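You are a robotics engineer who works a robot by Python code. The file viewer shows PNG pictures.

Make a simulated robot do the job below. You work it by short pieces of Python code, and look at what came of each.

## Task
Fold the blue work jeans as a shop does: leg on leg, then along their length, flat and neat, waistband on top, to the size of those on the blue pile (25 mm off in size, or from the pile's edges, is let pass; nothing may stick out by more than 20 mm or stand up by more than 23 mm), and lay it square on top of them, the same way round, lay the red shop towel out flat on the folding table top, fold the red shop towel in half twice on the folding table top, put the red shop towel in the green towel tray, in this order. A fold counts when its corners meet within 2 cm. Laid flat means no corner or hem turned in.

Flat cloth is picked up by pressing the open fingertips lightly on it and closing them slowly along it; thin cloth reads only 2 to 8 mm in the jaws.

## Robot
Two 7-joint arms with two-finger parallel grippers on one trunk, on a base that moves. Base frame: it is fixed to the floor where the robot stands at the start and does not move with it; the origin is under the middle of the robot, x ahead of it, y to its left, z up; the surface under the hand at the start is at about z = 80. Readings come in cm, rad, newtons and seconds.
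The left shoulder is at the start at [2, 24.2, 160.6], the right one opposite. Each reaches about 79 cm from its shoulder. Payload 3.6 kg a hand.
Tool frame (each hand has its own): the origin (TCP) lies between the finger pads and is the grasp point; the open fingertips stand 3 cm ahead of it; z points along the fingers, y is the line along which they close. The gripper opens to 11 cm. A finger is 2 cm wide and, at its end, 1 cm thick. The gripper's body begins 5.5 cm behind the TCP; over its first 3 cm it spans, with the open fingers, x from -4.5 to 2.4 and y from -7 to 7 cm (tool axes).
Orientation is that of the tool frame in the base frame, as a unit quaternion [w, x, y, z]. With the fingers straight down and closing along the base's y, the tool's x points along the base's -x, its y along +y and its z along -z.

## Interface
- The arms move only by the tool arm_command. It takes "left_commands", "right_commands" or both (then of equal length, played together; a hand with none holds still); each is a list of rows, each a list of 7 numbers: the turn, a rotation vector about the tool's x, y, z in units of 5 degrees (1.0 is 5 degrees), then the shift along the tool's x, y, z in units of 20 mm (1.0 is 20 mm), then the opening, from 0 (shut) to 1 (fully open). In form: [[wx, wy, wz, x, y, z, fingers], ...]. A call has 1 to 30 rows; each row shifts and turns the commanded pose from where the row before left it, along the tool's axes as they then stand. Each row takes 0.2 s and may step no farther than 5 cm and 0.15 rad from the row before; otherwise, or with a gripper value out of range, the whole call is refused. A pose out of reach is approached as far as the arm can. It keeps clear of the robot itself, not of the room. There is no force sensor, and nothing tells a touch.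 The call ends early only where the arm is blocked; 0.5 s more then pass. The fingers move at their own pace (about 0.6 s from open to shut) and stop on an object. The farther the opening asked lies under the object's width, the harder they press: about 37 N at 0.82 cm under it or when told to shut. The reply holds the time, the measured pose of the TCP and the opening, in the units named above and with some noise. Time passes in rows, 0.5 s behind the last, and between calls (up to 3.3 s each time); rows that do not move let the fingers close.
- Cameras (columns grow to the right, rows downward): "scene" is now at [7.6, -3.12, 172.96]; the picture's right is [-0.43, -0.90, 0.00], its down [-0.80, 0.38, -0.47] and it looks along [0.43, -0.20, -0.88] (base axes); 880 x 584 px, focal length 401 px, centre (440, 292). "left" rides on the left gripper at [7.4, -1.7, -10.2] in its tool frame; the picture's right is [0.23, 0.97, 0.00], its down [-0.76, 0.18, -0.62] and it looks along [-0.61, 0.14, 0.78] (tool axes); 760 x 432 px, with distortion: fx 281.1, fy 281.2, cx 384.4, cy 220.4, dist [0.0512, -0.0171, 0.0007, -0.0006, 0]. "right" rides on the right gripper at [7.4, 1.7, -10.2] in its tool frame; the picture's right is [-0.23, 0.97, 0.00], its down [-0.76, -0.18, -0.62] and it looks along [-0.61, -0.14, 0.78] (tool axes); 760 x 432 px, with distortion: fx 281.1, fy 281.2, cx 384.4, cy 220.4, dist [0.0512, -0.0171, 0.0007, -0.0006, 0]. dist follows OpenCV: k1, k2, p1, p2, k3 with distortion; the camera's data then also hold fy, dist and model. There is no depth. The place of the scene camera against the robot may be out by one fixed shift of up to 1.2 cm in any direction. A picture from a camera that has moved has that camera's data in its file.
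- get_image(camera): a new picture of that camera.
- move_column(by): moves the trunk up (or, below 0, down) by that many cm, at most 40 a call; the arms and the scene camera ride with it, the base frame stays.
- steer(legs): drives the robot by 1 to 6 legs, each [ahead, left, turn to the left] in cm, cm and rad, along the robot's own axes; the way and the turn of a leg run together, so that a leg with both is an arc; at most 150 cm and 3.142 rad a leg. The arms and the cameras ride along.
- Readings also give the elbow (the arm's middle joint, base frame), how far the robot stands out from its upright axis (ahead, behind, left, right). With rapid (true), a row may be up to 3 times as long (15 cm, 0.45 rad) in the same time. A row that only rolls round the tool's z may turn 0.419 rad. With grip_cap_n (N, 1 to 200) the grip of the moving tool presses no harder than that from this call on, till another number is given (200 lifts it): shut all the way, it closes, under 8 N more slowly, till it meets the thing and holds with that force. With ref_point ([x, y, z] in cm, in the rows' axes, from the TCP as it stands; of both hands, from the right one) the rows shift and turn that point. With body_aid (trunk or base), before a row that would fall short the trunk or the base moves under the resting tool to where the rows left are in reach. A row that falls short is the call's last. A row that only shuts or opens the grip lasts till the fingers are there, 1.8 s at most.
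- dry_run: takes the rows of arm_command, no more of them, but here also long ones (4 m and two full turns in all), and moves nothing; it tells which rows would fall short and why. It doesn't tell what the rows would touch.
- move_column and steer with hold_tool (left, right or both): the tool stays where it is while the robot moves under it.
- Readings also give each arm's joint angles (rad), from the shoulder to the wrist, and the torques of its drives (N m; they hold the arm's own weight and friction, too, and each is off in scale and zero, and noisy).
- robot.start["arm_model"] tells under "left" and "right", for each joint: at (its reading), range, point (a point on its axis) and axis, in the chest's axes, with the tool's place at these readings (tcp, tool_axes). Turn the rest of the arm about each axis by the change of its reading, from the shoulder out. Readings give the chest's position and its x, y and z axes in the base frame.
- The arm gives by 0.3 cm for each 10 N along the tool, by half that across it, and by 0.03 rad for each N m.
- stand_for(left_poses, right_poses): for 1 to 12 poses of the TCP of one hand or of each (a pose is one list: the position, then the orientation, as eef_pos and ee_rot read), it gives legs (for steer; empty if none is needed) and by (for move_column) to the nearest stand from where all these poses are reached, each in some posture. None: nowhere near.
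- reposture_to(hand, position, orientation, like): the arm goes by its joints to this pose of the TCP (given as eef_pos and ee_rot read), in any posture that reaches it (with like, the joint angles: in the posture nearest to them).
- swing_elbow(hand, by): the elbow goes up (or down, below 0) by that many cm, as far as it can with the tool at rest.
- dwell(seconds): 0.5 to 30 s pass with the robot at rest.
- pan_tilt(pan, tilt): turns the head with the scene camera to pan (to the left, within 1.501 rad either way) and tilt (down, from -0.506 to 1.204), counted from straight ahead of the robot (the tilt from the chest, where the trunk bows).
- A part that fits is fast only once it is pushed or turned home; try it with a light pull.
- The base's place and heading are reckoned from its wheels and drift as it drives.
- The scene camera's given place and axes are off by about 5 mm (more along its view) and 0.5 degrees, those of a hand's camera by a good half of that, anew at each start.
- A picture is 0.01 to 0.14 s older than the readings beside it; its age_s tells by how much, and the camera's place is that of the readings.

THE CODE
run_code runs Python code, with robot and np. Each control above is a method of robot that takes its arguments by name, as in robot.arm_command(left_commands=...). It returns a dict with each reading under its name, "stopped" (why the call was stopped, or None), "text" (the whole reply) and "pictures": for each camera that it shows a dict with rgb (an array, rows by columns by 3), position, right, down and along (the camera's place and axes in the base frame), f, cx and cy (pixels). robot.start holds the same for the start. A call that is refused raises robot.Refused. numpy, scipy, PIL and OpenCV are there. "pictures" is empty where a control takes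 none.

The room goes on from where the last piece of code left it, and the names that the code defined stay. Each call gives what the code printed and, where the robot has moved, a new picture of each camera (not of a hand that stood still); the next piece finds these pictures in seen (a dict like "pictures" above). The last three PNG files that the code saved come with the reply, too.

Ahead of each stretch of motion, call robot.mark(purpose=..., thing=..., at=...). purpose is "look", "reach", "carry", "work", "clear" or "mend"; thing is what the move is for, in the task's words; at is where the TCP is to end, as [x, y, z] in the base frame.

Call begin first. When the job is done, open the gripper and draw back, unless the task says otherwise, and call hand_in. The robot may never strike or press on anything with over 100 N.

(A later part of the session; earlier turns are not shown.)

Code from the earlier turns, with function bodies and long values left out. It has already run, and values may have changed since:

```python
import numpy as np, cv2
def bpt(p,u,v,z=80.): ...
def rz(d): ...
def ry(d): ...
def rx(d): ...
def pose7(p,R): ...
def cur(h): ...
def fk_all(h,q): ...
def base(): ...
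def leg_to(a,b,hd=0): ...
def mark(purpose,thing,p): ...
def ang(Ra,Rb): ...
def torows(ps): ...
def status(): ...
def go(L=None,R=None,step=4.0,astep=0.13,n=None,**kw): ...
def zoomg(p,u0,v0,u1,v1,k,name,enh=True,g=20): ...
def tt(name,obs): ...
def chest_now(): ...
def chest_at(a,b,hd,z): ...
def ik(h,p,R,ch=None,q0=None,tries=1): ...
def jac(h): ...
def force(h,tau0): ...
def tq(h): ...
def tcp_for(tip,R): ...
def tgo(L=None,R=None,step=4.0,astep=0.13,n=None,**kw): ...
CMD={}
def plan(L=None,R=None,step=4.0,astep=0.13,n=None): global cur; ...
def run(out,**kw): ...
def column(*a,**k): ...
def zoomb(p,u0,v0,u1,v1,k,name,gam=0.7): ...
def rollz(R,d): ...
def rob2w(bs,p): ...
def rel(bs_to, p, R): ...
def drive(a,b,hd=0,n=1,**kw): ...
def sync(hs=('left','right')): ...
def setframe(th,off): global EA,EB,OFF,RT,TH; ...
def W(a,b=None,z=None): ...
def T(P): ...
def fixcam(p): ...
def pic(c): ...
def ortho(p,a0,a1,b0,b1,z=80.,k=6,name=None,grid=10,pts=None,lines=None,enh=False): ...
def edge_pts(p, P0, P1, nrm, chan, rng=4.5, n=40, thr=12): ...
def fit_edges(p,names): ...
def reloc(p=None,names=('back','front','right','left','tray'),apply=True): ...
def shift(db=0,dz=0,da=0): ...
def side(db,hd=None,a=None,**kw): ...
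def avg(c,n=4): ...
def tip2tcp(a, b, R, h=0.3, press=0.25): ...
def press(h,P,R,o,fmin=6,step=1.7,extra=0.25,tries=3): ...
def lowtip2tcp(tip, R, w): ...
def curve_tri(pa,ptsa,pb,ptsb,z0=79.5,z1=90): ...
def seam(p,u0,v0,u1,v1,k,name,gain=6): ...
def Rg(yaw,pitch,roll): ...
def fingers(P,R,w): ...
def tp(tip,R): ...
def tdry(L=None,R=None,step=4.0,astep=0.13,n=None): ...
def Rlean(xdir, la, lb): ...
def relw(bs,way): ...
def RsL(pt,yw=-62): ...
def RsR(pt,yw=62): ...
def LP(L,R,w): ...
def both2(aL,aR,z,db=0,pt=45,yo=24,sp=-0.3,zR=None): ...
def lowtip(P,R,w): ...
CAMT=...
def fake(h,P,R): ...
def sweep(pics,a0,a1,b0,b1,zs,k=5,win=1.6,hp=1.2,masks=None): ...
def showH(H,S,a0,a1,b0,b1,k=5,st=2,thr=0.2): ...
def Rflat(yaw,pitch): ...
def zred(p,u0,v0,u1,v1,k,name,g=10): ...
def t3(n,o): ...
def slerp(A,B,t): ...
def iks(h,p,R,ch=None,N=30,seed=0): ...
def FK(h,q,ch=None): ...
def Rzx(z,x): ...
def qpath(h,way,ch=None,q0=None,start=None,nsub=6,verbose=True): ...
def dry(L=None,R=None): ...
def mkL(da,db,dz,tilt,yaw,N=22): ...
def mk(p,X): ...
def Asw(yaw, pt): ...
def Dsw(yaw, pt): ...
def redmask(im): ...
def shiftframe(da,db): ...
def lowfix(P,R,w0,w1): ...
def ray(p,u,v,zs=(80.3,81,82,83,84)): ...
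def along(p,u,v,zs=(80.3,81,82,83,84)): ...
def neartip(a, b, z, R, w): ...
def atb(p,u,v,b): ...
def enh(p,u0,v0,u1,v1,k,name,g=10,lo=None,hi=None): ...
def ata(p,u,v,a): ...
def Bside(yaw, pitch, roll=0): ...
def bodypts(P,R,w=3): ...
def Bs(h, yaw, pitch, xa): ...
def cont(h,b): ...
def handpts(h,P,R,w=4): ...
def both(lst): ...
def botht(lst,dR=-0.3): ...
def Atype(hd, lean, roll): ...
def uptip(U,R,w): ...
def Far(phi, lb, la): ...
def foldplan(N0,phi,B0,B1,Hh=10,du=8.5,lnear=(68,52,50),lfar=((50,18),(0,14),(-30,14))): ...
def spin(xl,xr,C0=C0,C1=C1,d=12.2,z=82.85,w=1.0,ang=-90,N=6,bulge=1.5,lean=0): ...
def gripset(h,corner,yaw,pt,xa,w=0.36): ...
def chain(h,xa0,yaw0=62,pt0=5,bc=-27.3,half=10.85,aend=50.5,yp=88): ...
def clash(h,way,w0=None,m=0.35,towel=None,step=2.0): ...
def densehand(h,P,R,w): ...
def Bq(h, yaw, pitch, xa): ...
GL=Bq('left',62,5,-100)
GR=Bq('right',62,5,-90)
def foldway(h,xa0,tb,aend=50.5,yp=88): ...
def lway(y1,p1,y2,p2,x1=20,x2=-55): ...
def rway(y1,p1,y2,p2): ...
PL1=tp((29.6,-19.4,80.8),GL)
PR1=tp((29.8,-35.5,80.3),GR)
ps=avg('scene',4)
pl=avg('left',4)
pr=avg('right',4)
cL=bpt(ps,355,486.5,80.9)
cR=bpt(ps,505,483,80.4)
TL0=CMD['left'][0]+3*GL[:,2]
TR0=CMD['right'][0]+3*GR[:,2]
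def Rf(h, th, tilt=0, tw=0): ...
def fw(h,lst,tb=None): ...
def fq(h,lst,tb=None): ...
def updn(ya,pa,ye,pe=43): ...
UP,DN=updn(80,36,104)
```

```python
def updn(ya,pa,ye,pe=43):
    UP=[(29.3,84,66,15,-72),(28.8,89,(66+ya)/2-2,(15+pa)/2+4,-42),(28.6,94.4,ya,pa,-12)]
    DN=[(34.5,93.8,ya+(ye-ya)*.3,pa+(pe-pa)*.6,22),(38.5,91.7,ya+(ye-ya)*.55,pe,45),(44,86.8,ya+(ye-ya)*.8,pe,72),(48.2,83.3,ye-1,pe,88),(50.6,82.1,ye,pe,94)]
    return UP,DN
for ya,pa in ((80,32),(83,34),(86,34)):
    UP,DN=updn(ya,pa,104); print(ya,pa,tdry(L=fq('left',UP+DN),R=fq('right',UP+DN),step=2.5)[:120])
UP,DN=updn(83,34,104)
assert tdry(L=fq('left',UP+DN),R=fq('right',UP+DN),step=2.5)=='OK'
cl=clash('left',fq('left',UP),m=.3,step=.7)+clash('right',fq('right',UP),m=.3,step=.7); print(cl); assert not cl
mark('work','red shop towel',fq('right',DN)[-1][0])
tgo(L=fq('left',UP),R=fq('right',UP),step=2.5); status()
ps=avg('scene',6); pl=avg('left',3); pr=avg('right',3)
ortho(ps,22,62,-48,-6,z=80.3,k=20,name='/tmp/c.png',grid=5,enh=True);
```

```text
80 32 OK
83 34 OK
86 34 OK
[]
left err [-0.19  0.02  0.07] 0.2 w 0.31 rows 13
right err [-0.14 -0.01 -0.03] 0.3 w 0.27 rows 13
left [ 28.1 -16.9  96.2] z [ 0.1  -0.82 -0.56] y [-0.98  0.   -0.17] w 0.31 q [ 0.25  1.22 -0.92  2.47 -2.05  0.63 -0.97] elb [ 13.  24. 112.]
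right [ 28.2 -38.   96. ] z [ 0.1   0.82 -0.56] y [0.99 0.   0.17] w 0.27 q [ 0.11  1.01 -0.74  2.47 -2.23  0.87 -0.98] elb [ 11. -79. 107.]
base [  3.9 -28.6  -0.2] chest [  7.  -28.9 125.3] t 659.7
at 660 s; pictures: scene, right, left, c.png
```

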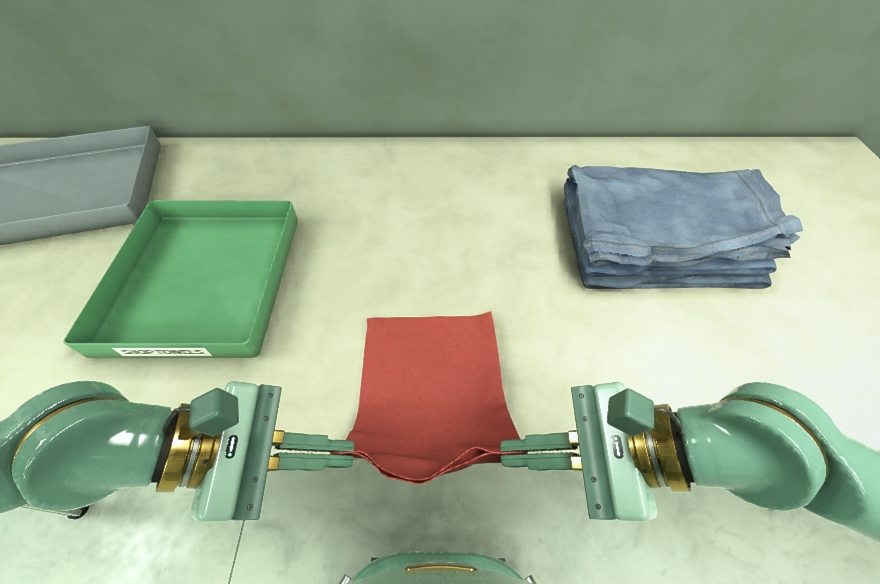

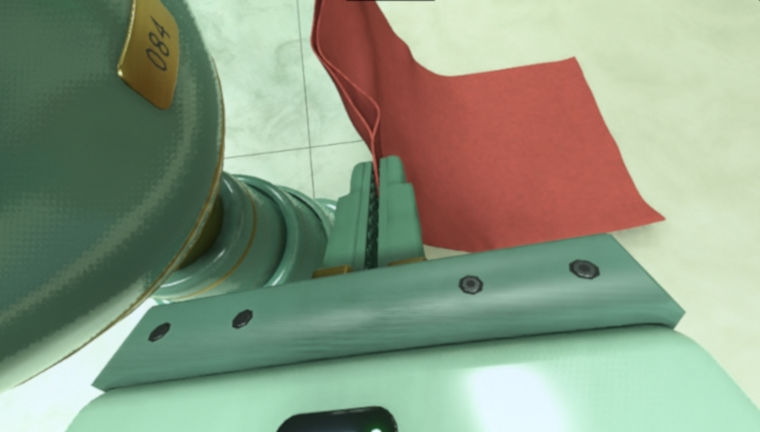

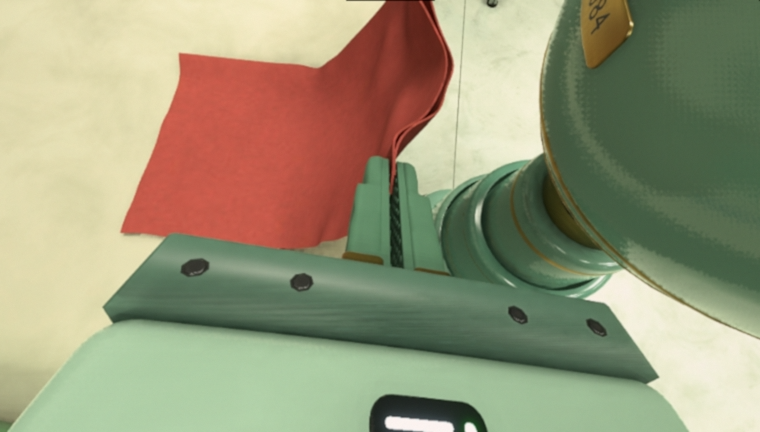

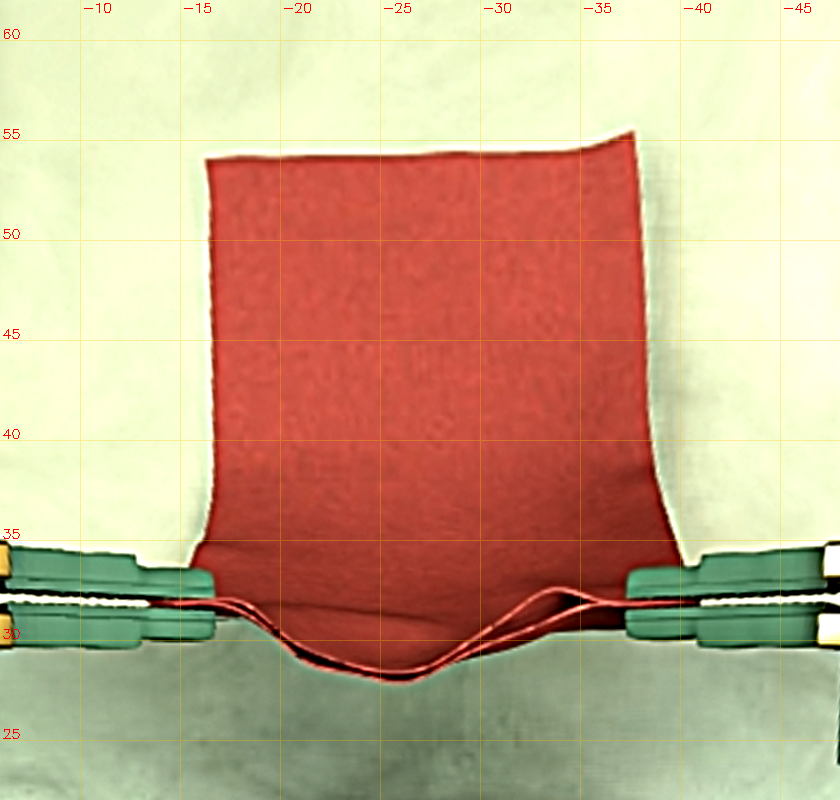

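```python
FL=tt('FL',[(ps,367,318.3),(pl,121.5,232.5),(pr,576,57.5)]); FR=tt('FR',[(ps,492,311.5),(pl,179.5,53),(pr,665,219.5)])
ya,pa,ye,pe=83,34,104,43
def dn(h,aend,tb,zend):
    t0=(CMD[h][0]+3*CMD[h][1][:,2])[1]; d=aend-52.7
    lst=[(34.8,93.8,.6,ya+(ye-ya)*.3,pa+(pe-pa)*.6,22),(39.8+d/3,91.9,1,ya+(ye-ya)*.55,pe,45),(45.8+d*.7,87,1,ya+(ye-ya)*.8,pe,72),(50.2+d,zend+1.4,1,ye-1,pe,88),(aend,zend,1,ye,pe,94)]
    return [(tp((a,t0+(tb-t0)*f,z),Bq(h,y,p,x)),Bq(h,y,p,x),0) for a,z,f,y,p,x in lst]
Lw=dn('left',52.3,-18.5,82.2); Rw=dn('right',52.8,-35.7,82.6)
cl=clash('left',Lw,m=.5,step=.7)+clash('right',Rw,m=.5,step=.7); print(cl); assert not cl
print(densehand('left',*Lw[-1][:2],.3).max(0).round(1),densehand('right',*Rw[-1][:2],.3).min(0).round(1),densehand('right',*Rw[-1][:2],.3).max(0).round(1))
mark('work','red shop towel',Rw[-1][0])
tgo(L=Lw,R=Rw,n=[5,4,4,3,2]); status()
ps=avg('scene',6); pl=avg('left',4); pr=avg('right',4)
ortho(ps,28,62,-46,-8,z=80.5,k=22,name='/tmp/c.png',grid=5,enh=True); zred(pl,250,40,550,280,4,'/tmp/a.png',g=20); zred(pr,220,40,520,280,4,'/tmp/b.png',g=20)
```

```text
FL [ 53.9 -16.5  80.3] [(0.5, -0.2), (-1.9, 0.1), (-1.6, 0.5)]
FR [ 54.4 -37.6  81.8] [(-0.4, -0.4), (-0.3, -0.7), (-1.6, 0.7)]
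[]
[66.2 -1.6 98.7] [ 49.7 -52.6  81.7] [ 66.7 -34.7  99.1]
left err [-0.11 -0.16  0.2 ] 0.5 w 0.31 rows 18
right err [-0.05  0.17  0.13] 0.3 w 0.28 rows 18
left [ 52.7 -16.5  84.4] z [-0.18 -0.71 -0.68] y [-0.1  -0.67  0.74] w 0.31 q [ 0.87  0.48 -1.01  1.07 -1.81  1.49 -0.38] elb [ 30.   7. 105.]
right [ 53.3 -37.7  84.8] z [-0.18  0.71 -0.68] y [ 0.1  -0.67 -0.73] w 0.28 q [ 0.83  0.34 -0.85  1.02 -2.03  1.57 -0.38] elb [ 30. -61. 104.]
base [  3.9 -28.6  -0.2] chest [  7.  -28.9 125.3] t 664.0
at 664 s; pictures: scene, right, left, c.png, a.png, b.png
```

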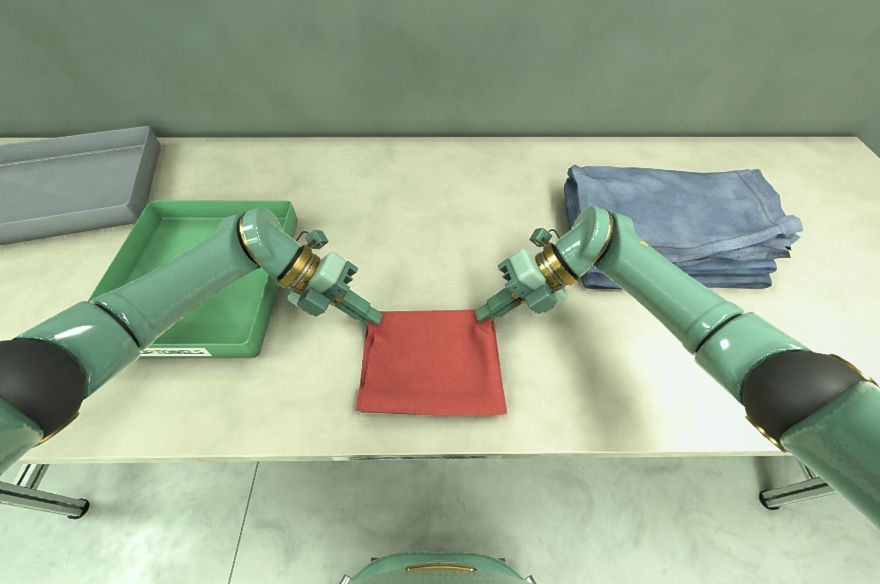

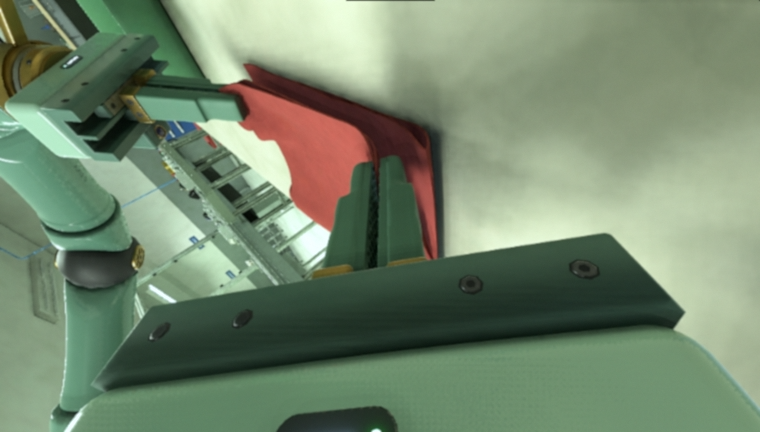

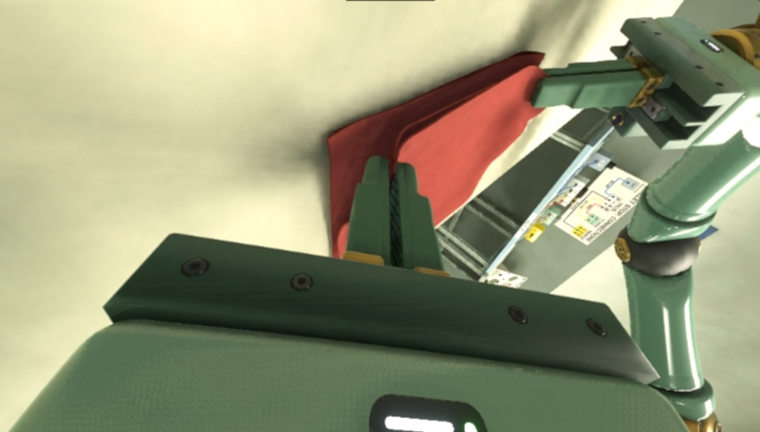

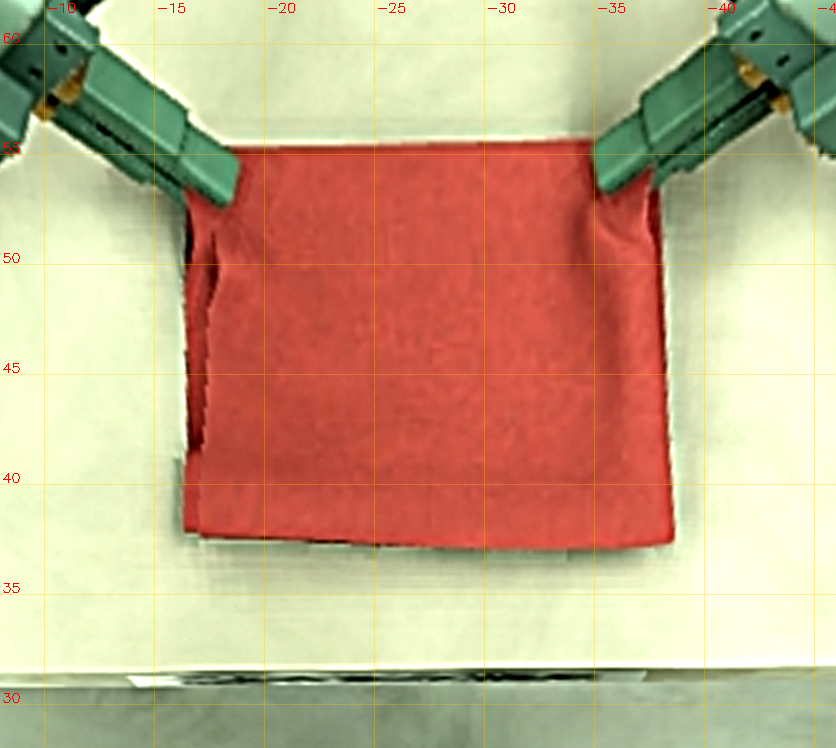

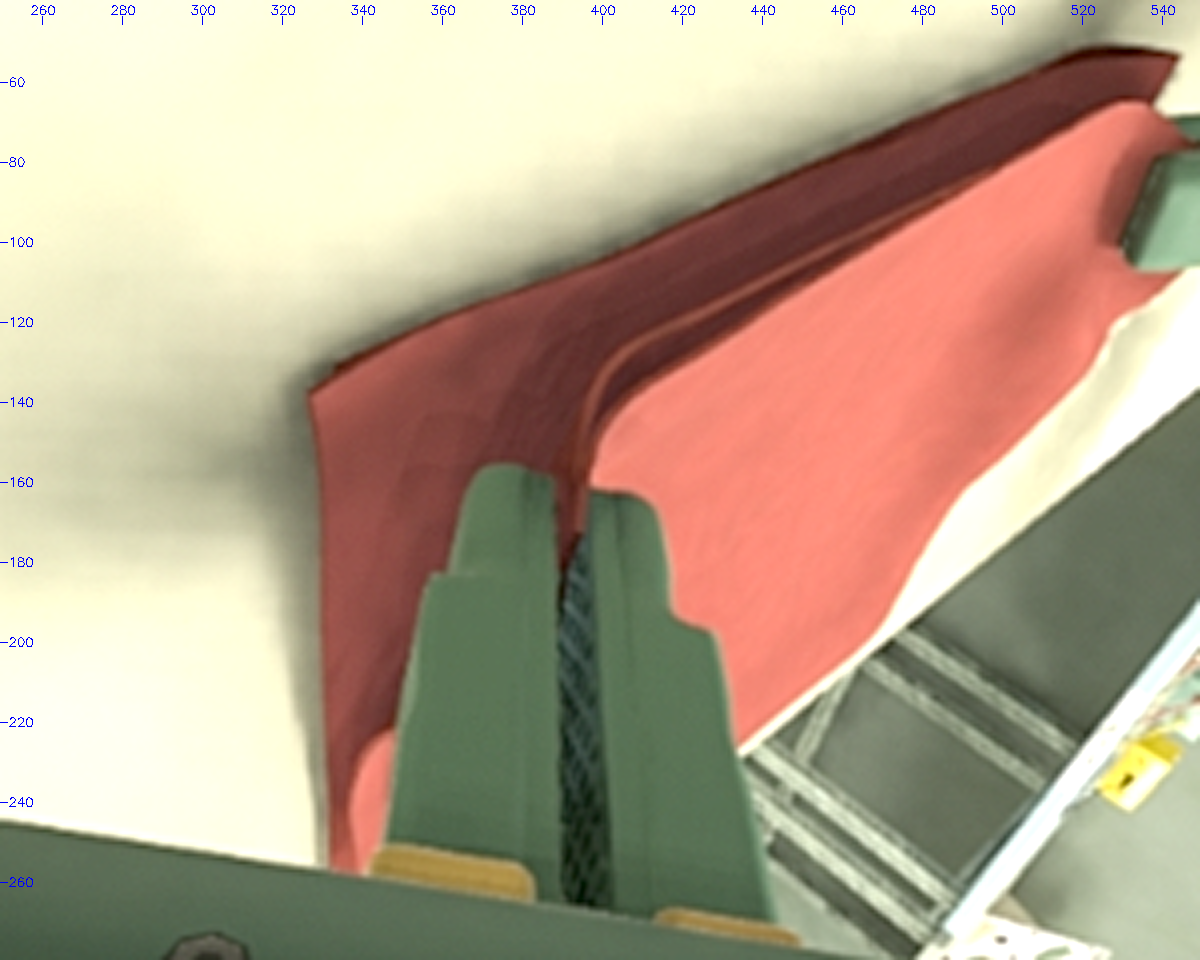

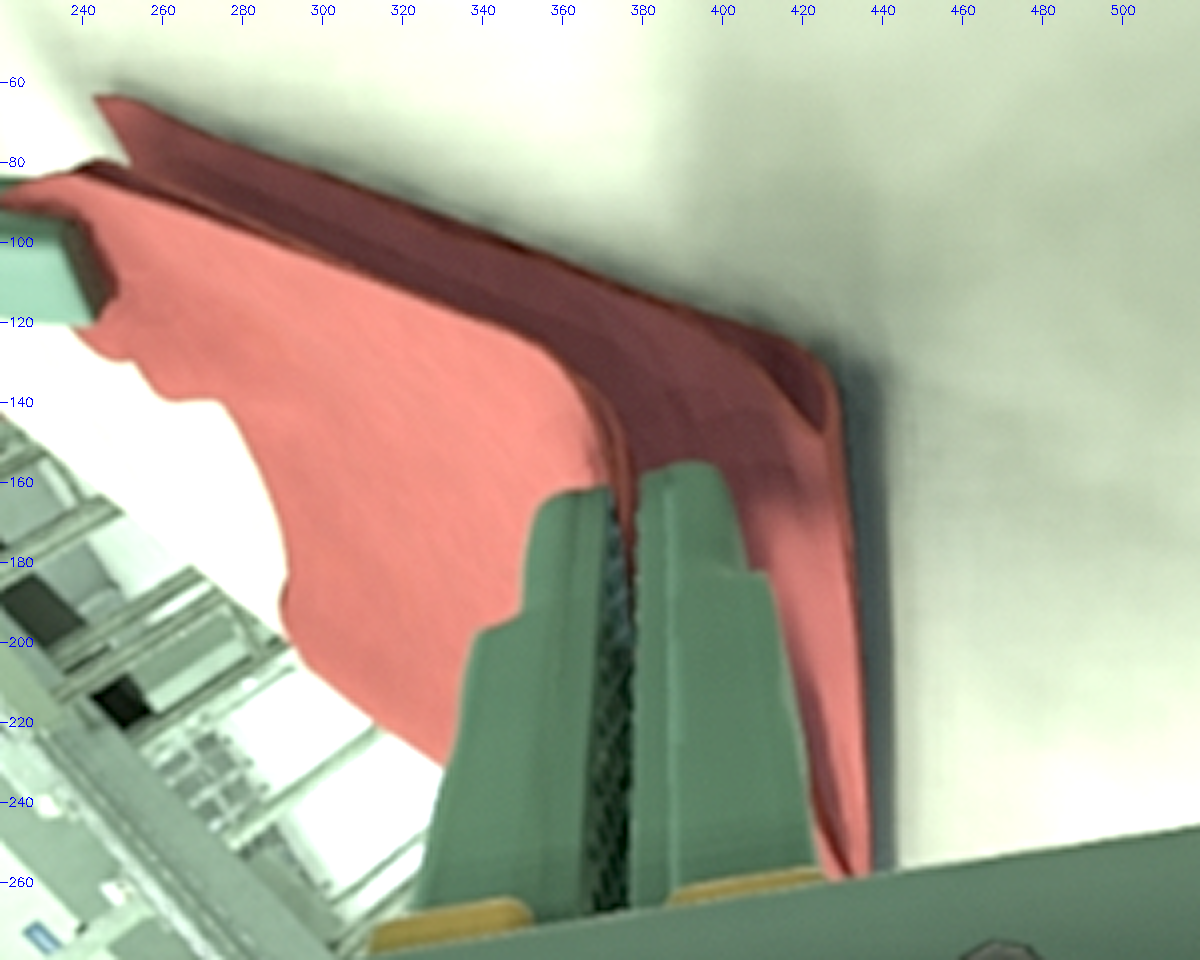

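```python
FL=tt('FL',[(pl,327,138),(pr,243,63)]); FR=tt('FR',[(pl,545,54),(pr,425,148)])
print('top edge L',atb(pl,406,139,-20.2),atb(pl,408,126,-20.2),atb(pr,245,81,-20.0),' R',atb(pr,354,125,-34),atb(pl,531,65,-34))
for h in ('left','right'):
    P,R=cur(h); print(h,'tip',(P+3*R[:,2]).round(2),'low',lowtip(P,R,.3).round(2),'corner',(P+.3*R[:,2]+.4*R[:,0]).round(2))
```

```text
FL [ 54.4 -16.3  80.7] [(-0.5, -1.2), (-0.1, 0.7)]
FR [ 54.9 -37.5  81.8] [(-0.2, -0.9), (-0.6, 1.4)]
top edge L [ 53.7 -20.2  82.3] [ 54.4 -20.2  82.2] [ 54.4 -20.   82.4]  R [ 55.5 -34.   82.9] [ 54.8 -34.   82.2]
left tip [ 52.18 -18.67  82.42] low [ 52.29 -17.9   81.58] corner [ 53.05 -16.82  84.23]
right tip [ 52.75 -35.53  82.74] low [ 52.86 -36.3   81.9 ] corner [ 53.62 -37.37  84.56]
at 664 s; pictures: none, as the robot has not moved
```

```python
RLb,RRb=CMD['left'][1].copy(),CMD['right'][1].copy()
PL0=CMD['left'][0]+[0.25,0,-0.6]; PR0=CMD['right'][0]+[0.2,0,-0.3]
w1=1.6
Lb=lowfix(PL0,RLb,.3,w1); Rb=lowfix(PR0,RRb,.3,w1)
Lw=[(PL0,RLb,0),(Lb,RLb,w1/11),(Lb,RLb,w1/11),(Lb+[.4,2.0,.35],RLb,w1/11),(Lb+[.8,4.2,1.3],RLb,w1/11),(Lb+[-1.5,5.0,5],RLb,w1/11)]
Rw=[(PR0,RRb,0),(Rb,RRb,w1/11),(Rb,RRb,w1/11),(Rb+[.4,-2.0,.45],RRb,w1/11),(Rb+[.8,-4.2,1.4],RRb,w1/11),(Rb+[-1.5,-5.0,5],RRb,w1/11)]
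PILE=(58.5,88,-97,-53.5,79,90.5); TRAY=(45.8,80.5,-1,29.5,79,86)
cl=clash('left',Lw,towel=TRAY,step=.7)+clash('right',Rw,towel=PILE,step=.7); print(cl); assert not cl
mark('clear','red shop towel',Rw[-1][0])
tgo(L=Lw,R=Rw,n=[1,2,1,3,2,2]); status()
ps=avg('scene',8); pr=avg('right',4); pl=avg('left',4)
ortho(ps,28,62,-46,-8,z=80.8,k=22,name='/tmp/c.png',grid=5,enh=True); zred(pl,230,10,530,220,4,'/tmp/a.png',g=20); zred(pr,230,10,530,220,4,'/tmp/b.png',g=20)
```

```text
[('towel', [54.0, -39.9, 85.5], [59.4, -53.8, 89.5]), ('towel', [54.1, -40.5, 85.7], [59.4, -53.9, 90.2]), ('towel', [54.2, -41.0, 86.0], [59.3, -53.7, 89.8]), ('towel', [54.3, -41.6, 86.2], [59.3, -53.5, 89.3]), ('towel', [53.9, -41.7, 86.7], [58.9, -53.7, 89.9]), ('towel', [53.6, -41.8, 87.2], [58.6, -53.8, 90.4])]
Traceback (most recent call last):
  File "code293", line 8, in <module>
    cl=clash('left',Lw,towel=TRAY,step=.7)+clash('right',Rw,towel=PILE,step=.7); print(cl); assert not cl
                                                                                                   ^^^^^^
AssertionError
at 664 s; pictures: none, as the robot has not moved
```

```python
Rw=[(PR0,RRb,0),(Rb,RRb,w1/11),(Rb,RRb,w1/11),(Rb+[-.1,-2.0,.55],RRb,w1/11),(Rb+[-.8,-3.9,1.9],RRb,w1/11),(Rb+[-4,-4.3,5.5],RRb,w1/11)]
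Lw[-1]=(Lb+[-3,4.6,5.5],RLb,w1/11); Lw[-2]=(Lb+[.2,4.1,1.4],RLb,w1/11); Lw[-3]=(Lb+[.2,2,.4],RLb,w1/11)
PILE=(59,88,-97,-54,79,90)
cl=clash('left',Lw,towel=TRAY,step=.7)+clash('right',Rw,towel=PILE,step=.7); print(cl); assert not cl
mark('clear','red shop towel',Rw[-1][0])
tgo(L=Lw,R=Rw,n=[1,2,1,3,2,2]); status()
ps=avg('scene',8); pr=avg('right',4); pl=avg('left',4)
ortho(ps,28,62,-46,-8,z=80.8,k=22,name='/tmp/c.png',grid=5,enh=True); zred(pl,230,10,530,220,4,'/tmp/a.png',g=20); zred(pr,230,10,530,220,4,'/tmp/b.png',g=20)
```

```text
[]
left err [-0.13 -0.13  0.16] 0.2 w 1.61 rows 11
right err [-0.02 -0.16 -0.  ] 0.2 w 1.64 rows 11
left [ 49.9 -12.3  89.8] z [-0.18 -0.71 -0.68] y [-0.09 -0.68  0.73] w 1.61 q [ 0.84  0.71 -0.97  1.4  -1.78  1.52 -0.25] elb [ 27.  14. 107.]
right [ 49.5 -41.9  90.3] z [-0.18  0.71 -0.68] y [ 0.1  -0.68 -0.73] w 1.64 q [ 0.74  0.57 -0.78  1.44 -2.03  1.66 -0.2 ] elb [ 27. -68. 104.]
base [  3.9 -28.6  -0.2] chest [  7.  -28.8 125.3] t 666.6
at 667 s; pictures: scene, right, left, c.png, a.png, b.png
```

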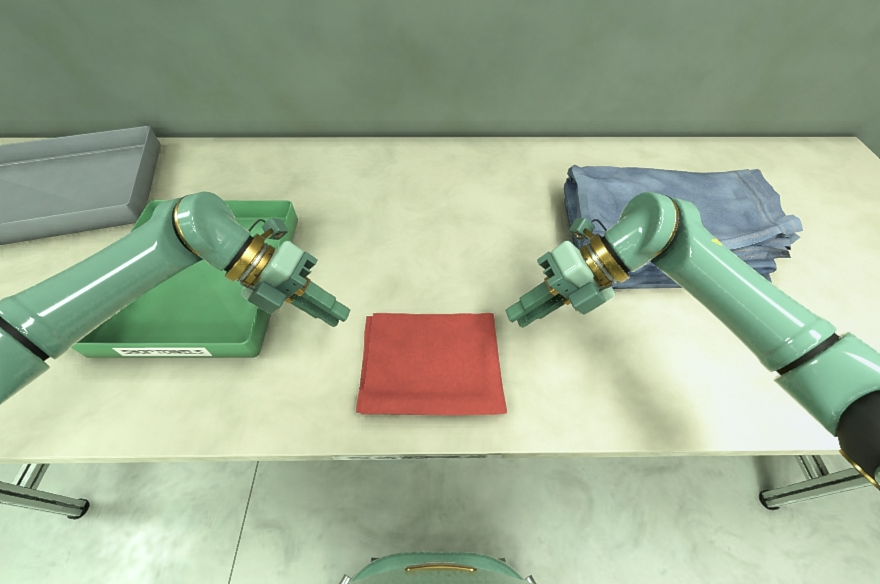

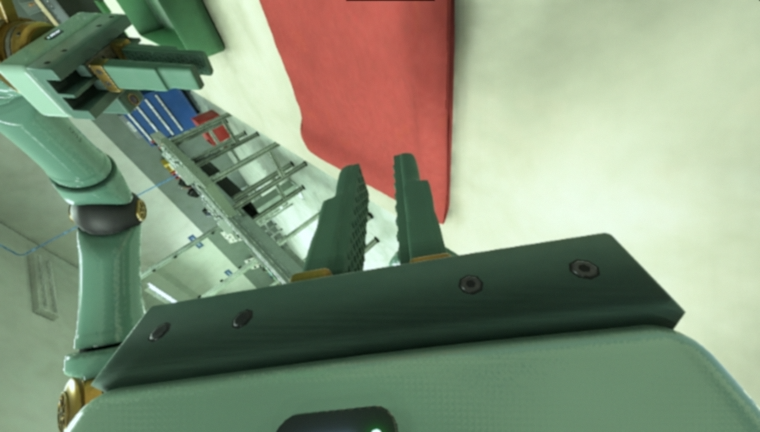

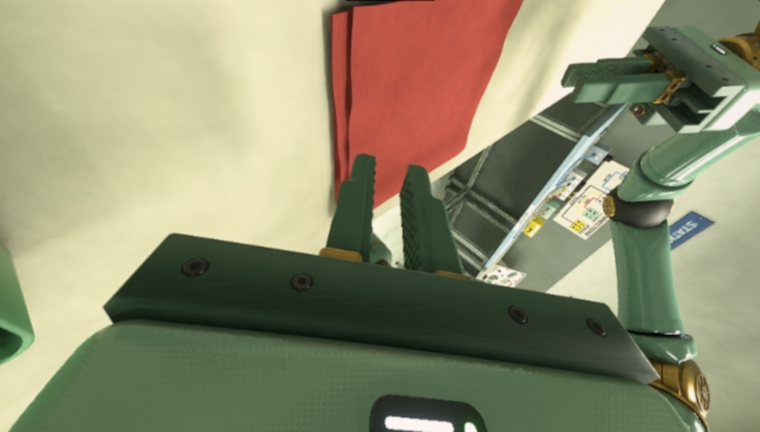

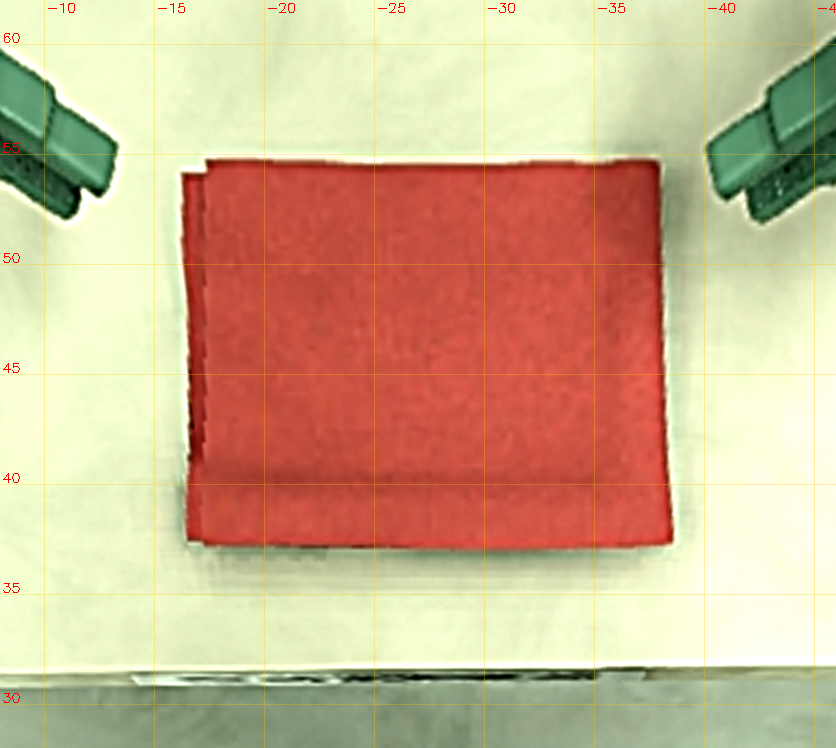

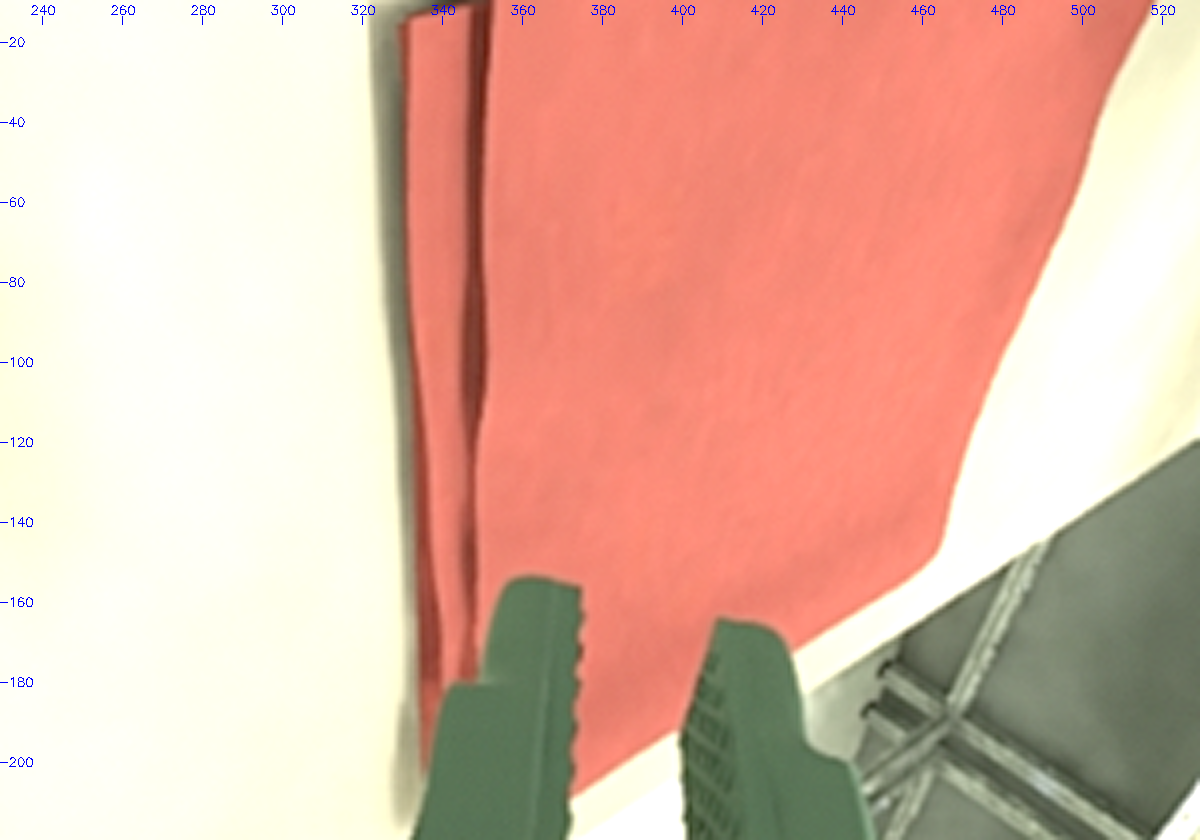

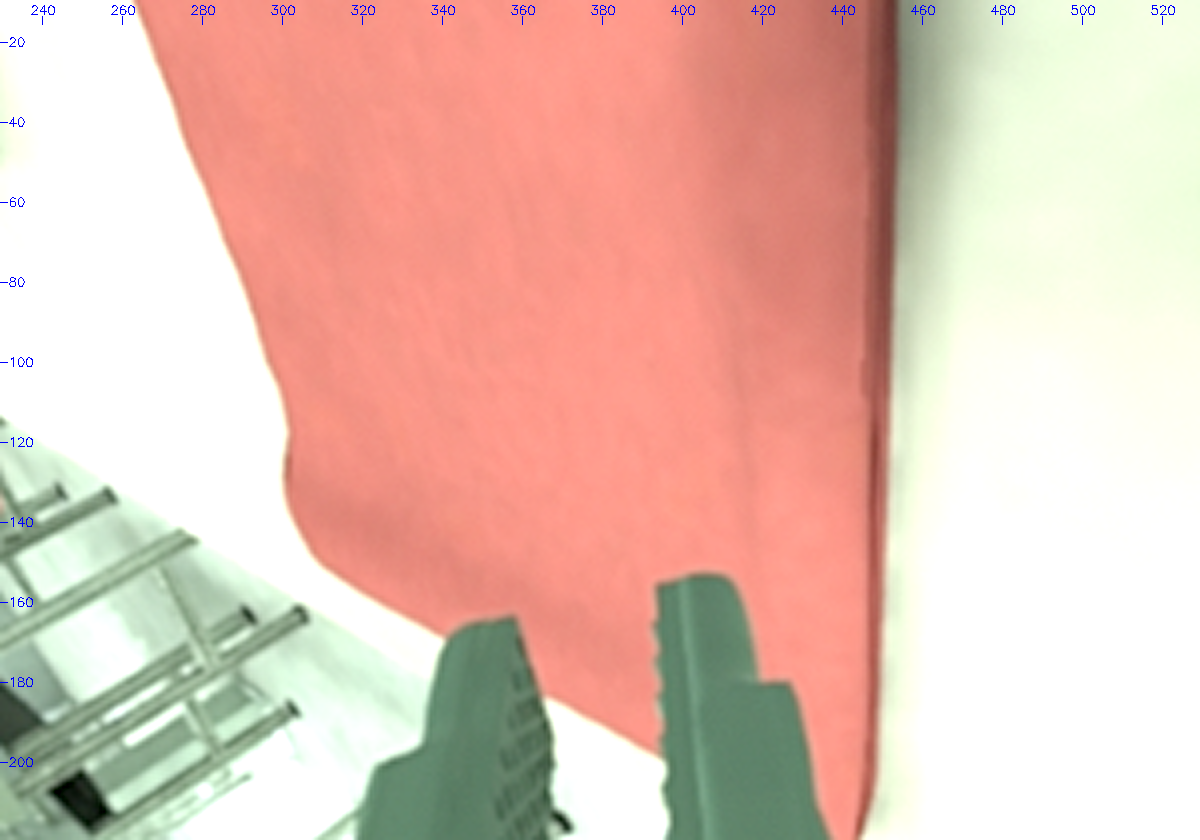

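```python
zred(ps,355,300,395,335,20,'/tmp/a.png',g=5); zred(ps,475,300,515,335,20,'/tmp/b.png',g=5)
tt('bottom far-left',[(ps,366,316.7),(pl,331.5,13)])
print('nose',bpt(ps,357.5,413,81.2),bpt(ps,507,413,81.2),bpt(ps,430,415,81.2))
tt('nose right',[(ps,507,413),(pr,444,220),(pl,464,147)])
BC=-27.4
def FG(h,yaw,th):
    # front grip, camera outward, cloth direction pitched down by th
    return ry(th)@Bq(h,yaw,0,90)
def fg(h,a,z,yaw,th,half,w,bc=BC):
    s=1 if h=='left' else -1; R=FG(h,yaw,th); return (tp((a,bc+s*half,z),R),R,w)
def slideway(h):
    s=1 if h=='left' else -1; R=Bq(h,82,45,90); w=1.6/11
    return [(lowtip2tcp((44.2,BC+s*7,84),R,1.6),R,w),(lowtip2tcp((44.2,BC+s*7,80.5),R,1.6),R,w),(lowtip2tcp((34.9,BC+s*7,80.5),R,1.6),R,w)]
def carry(h,yaw,half,B1,y1,B2=(10,14.2,0)):
    s=1 if h=='left' else -1; b0=base(); w=.45
    way=slideway(h)
    way+=[(np.array([33,BC+s*12,89.]),Bq(h,y1,35,90),.3)]
    w2=[(np.array([25.,BC+s*11,87]),Bq(h,y1-15,15,90),w),fg(h,26,81.8,yaw,12,half+2.3*np.tan(np.radians(yaw))*2,w),fg(h,30.3,80.8,yaw,12,half,w),fg(h,34,88,yaw,40,half,0),fg(h,44,103,yaw,62,half,0)]
    w3=[fg(h,76,100,yaw,65,half,0,B2[1]),fg(h,70,94,yaw,65,half,0,B2[1]),fg(h,60,82,yaw,60,half,0,B2[1])]
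    return way+relw(B1,w2)+relw(B2,w3)
for yaw,half in ((15,6),(22,5.5),(30,4.8)):
    for ba in (3.9,-3,-9):
        for y1 in (75,):
            B1=(ba,-28.6 if ba>3 else BC,0)
            t=dry(carry('left',yaw,half,B1,y1),carry('right',yaw,half,B1,y1))['text']
            print(yaw,ba,y1,'OK' if 'every row' in t else ' | '.join(l[:125] for l in t.split('\n')))
```

```text
bottom far-left [ 54.3 -16.4  80.6] [(1.0, -1.1), (-3.3, 3.7)]
nose [ 37.2 -16.9  81.2] [ 37.1 -38.6  81.2] [ 36.9 -27.4  81.2]
nose right [ 37.6 -38.7  80.9] [(0.1, -2.5), (0.4, 3.0), (-2.8, 0.4)]
15 3.9 75 left hand would fall short: row 8, 9, 10, 11, 12 (row 8: the arm would meet the robot's body; short by 3.6 cm and 0.192 rad;  | right hand would fall short: row 6, 7, 8, 9, 10 (row 6: the arm would meet the robot's body; short by 0.3 cm and 0.035 rad; a
15 -3 75 OK
15 -9 75 OK
22 3.9 75 left hand would fall short: row 9 (row 9: joint 4 at its end (1 is at the shoulder); short by 11.7 cm and 0.227 rad; another  | right hand would fall short: row 8, 9, 10 (row 8: the arm would meet the robot's body; short by 3.5 cm and 0.175 rad; another
22 -3 75 OK
22 -9 75 OK
30 3.9 75 OK
30 -3 75 OK
30 -9 75 OK
at 667 s; pictures: scene, a.png, b.png
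```

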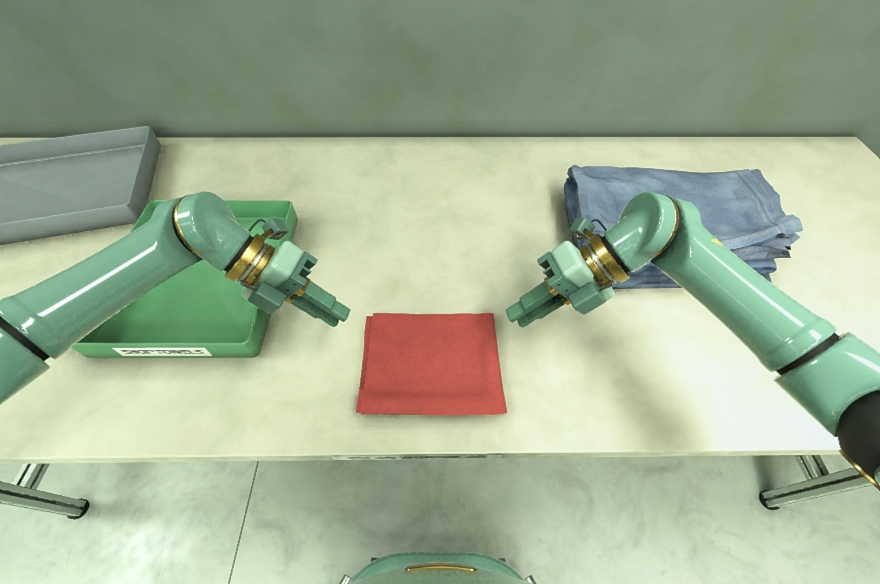

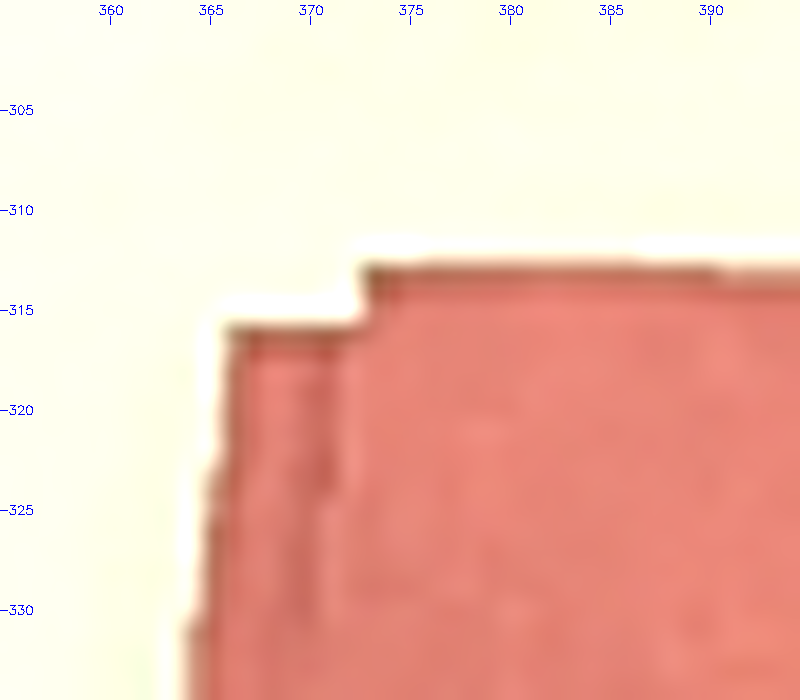

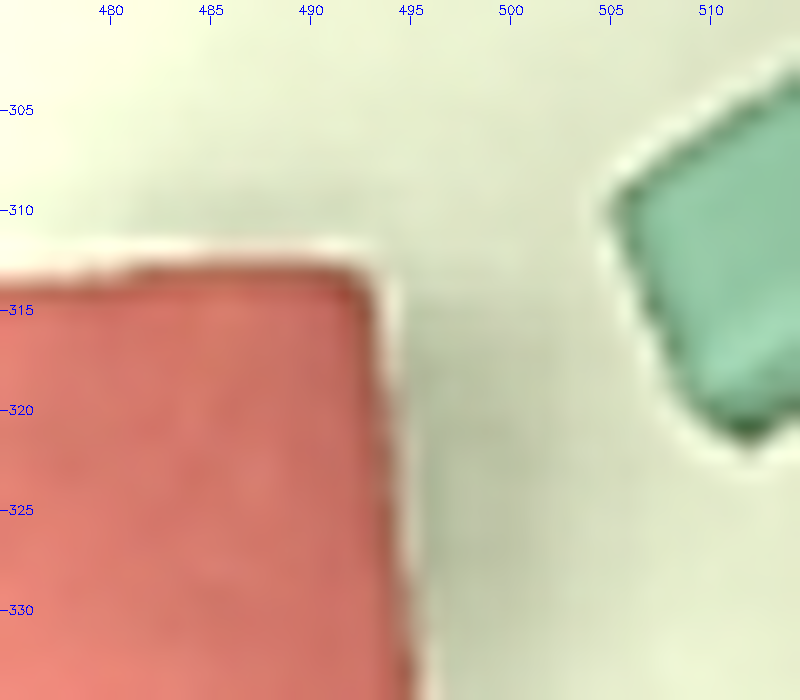

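```python
def rimclear(h,P,R,w,tr=(46.8,79.5,0,28.5,85.2),th=0.9):
    a0,a1,b0,b1,zt=tr; pts=densehand(h,P,R,w)
    c=np.array(CAMT[h][0]); br=np.array([c*(1-t)+np.array([3,0,-15])*t for t in np.linspace(0,1,6)]); pts=np.r_[pts,P+br@R.T]
    boxes=[(a0,a0+th,b0,b1),(a1-th,a1,b0,b1),(a0,a1,b0,b0+th),(a0,a1,b1-th,b1)]
    out=[]
    for x0,x1,y0,y1 in boxes:
        d=np.sqrt(np.maximum(0,np.maximum(x0-pts[:,0],pts[:,0]-x1))**2+np.maximum(0,np.maximum(y0-pts[:,1],pts[:,1]-y1))**2+np.maximum(0,pts[:,2]-zt)**2)
        out.append(d.min().round(1))
    return out,pts[:,2].min().round(1)
for yaw,half,th in ((30,4.8,60),(30,5.5,60),(30,5.5,66),(28,5.5,62),(22,5.5,60),(22,6,60)):
    P,R,_=fg('left',60,81.6,yaw,th,half,0,14.25); print(yaw,half,th,rimclear('left',P,R,1.8),rimclear('left',P+[-3,0,1.5],R,1.8))
ortho(ps,40,90,-6,36,z=85,k=16,name='/tmp/a.png',grid=5); ortho(ps,40,90,-6,36,z=80.3,k=16,name='/tmp/b.png',grid=5);
```

```text
30 4.8 60 ([1.9, 16.5, 17.3, 0.9], 80.2) ([0.2, 19.7, 17.3, 1.7], 81.7)
30 5.5 60 ([1.9, 16.5, 18.0, 0.5], 80.2) ([0.2, 19.7, 18.0, 1.1], 81.7)
30 5.5 66 ([2.8, 15.5, 18.0, 0.9], 80.4) ([0.8, 18.8, 18.0, 1.7], 81.9)
28 5.5 62 ([2.2, 16.3, 18.0, 0.9], 80.3) ([0.3, 19.6, 18.0, 1.6], 81.8)
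22 5.5 60 ([1.9, 16.8, 17.9, 1.8], 80.3) ([0.4, 19.8, 17.9, 2.4], 81.8)
22 6 60 ([1.9, 16.8, 18.4, 1.3], 80.3) ([0.4, 19.8, 18.4, 2.0], 81.8)
at 667 s; pictures: a.png, b.png
```

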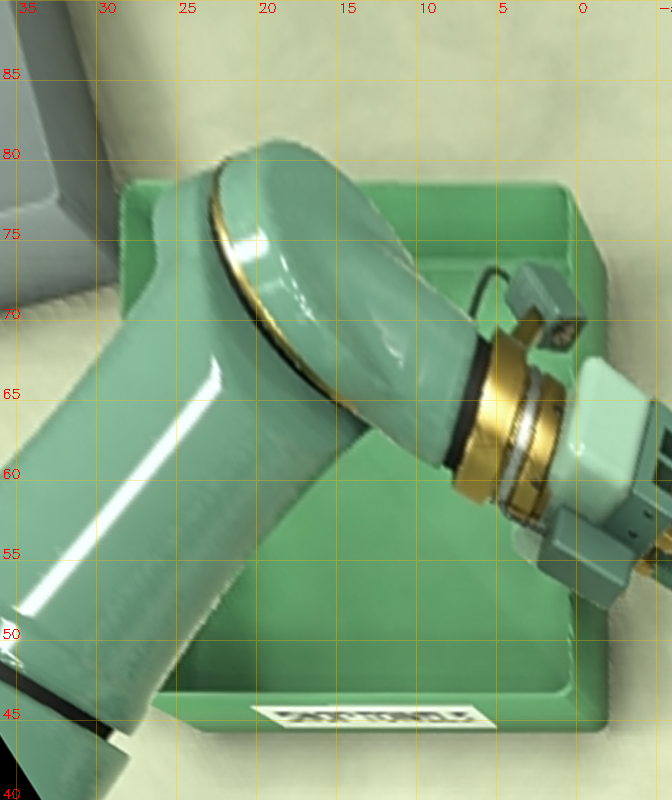

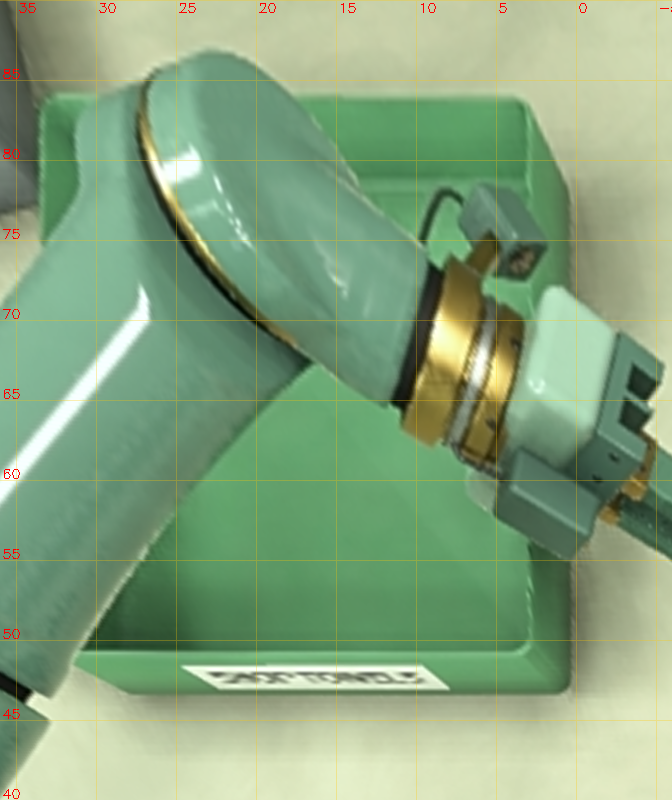

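```python
def sp(h,a,z,bc=BC):
    s=1 if h=='left' else -1; R=Bq(h,88,47,90); return (lowtip2tcp((a,bc+s*6.5,z),R,1.6),R,1.6/11)
Lw=[sp('left',44.4,83.5),sp('left',44.2,81.5)]; Rw=[sp('right',44.4,83.5),sp('right',44.2,81.5)]
print(densehand('left',*sp('left',44.2,80.4)[:2],1.6)[:,2].min(), bodypts(*sp('left',44.2,80.4)[:2])[:,2].min())
BC2=-28.6
def rest(h,yaw=30,half=5,y1=75):
    s=1 if h=='left' else -1; w=.45
    return [sp(h,44.2,80.4),sp(h,35.2,80.4,BC2),(np.array([32,BC2+s*11,88.5]),Bq(h,y1,35,90),.3),(np.array([24.,BC2+s*11,87]),Bq(h,y1-20,15,90),w),fg(h,26,81.8,yaw,12,half+2.5,w,BC2),fg(h,30.5,80.8,yaw,12,half,w,BC2),fg(h,34,88,yaw,40,half,0,BC2),fg(h,46,103,yaw-4,64,half,0,BC2)]
t=dry(Lw+rest('left'),Rw+rest('right'))['text']; print(t)
assert 'every row' in t
mark('reach','red shop towel',sp('right',44.2,80.4)[0])
tgo(L=Lw,R=Rw,step=3)
tL,tR=tq('left'),tq('right')
go(L=[sp('left',44.2,80.35)],R=[sp('right',44.2,80.35)],n=[2])
print(force('left',tL),force('right',tR)); status()
```

```text
80.4 83.07011499143796
every row is in reach
left err [0.08 0.05 0.19] 0.5 w 1.61 rows 5
right err [ 0.11  0.04 -0.08] 0.2 w 1.64 rows 5
left err [0.12 0.2  0.25] 0.5 w 1.61 rows 2
right err [-0.05  0.05  0.01] 0.3 w 1.6 rows 2
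[ 0.8 -0.7 -0.2] [-0.2 -0.5  2.1]
left [ 44.3 -20.   84. ] z [ 0.02 -0.69 -0.73] y [ 0.02 -0.73  0.69] w 1.61 q [ 0.56  0.65 -0.95  1.69 -2.1   1.13  0.31] elb [ 22.  12. 102.]
right [ 44.1 -34.6  83.8] z [ 0.02  0.68 -0.73] y [-0.02 -0.73 -0.68] w 1.6 q [ 0.46  0.47 -0.76  1.67 -2.35  1.33  0.25] elb [ 21. -66.  99.]
base [  3.9 -28.6  -0.2] chest [  7.  -28.8 125.3] t 668.8
at 669 s; pictures: scene, right, left
```

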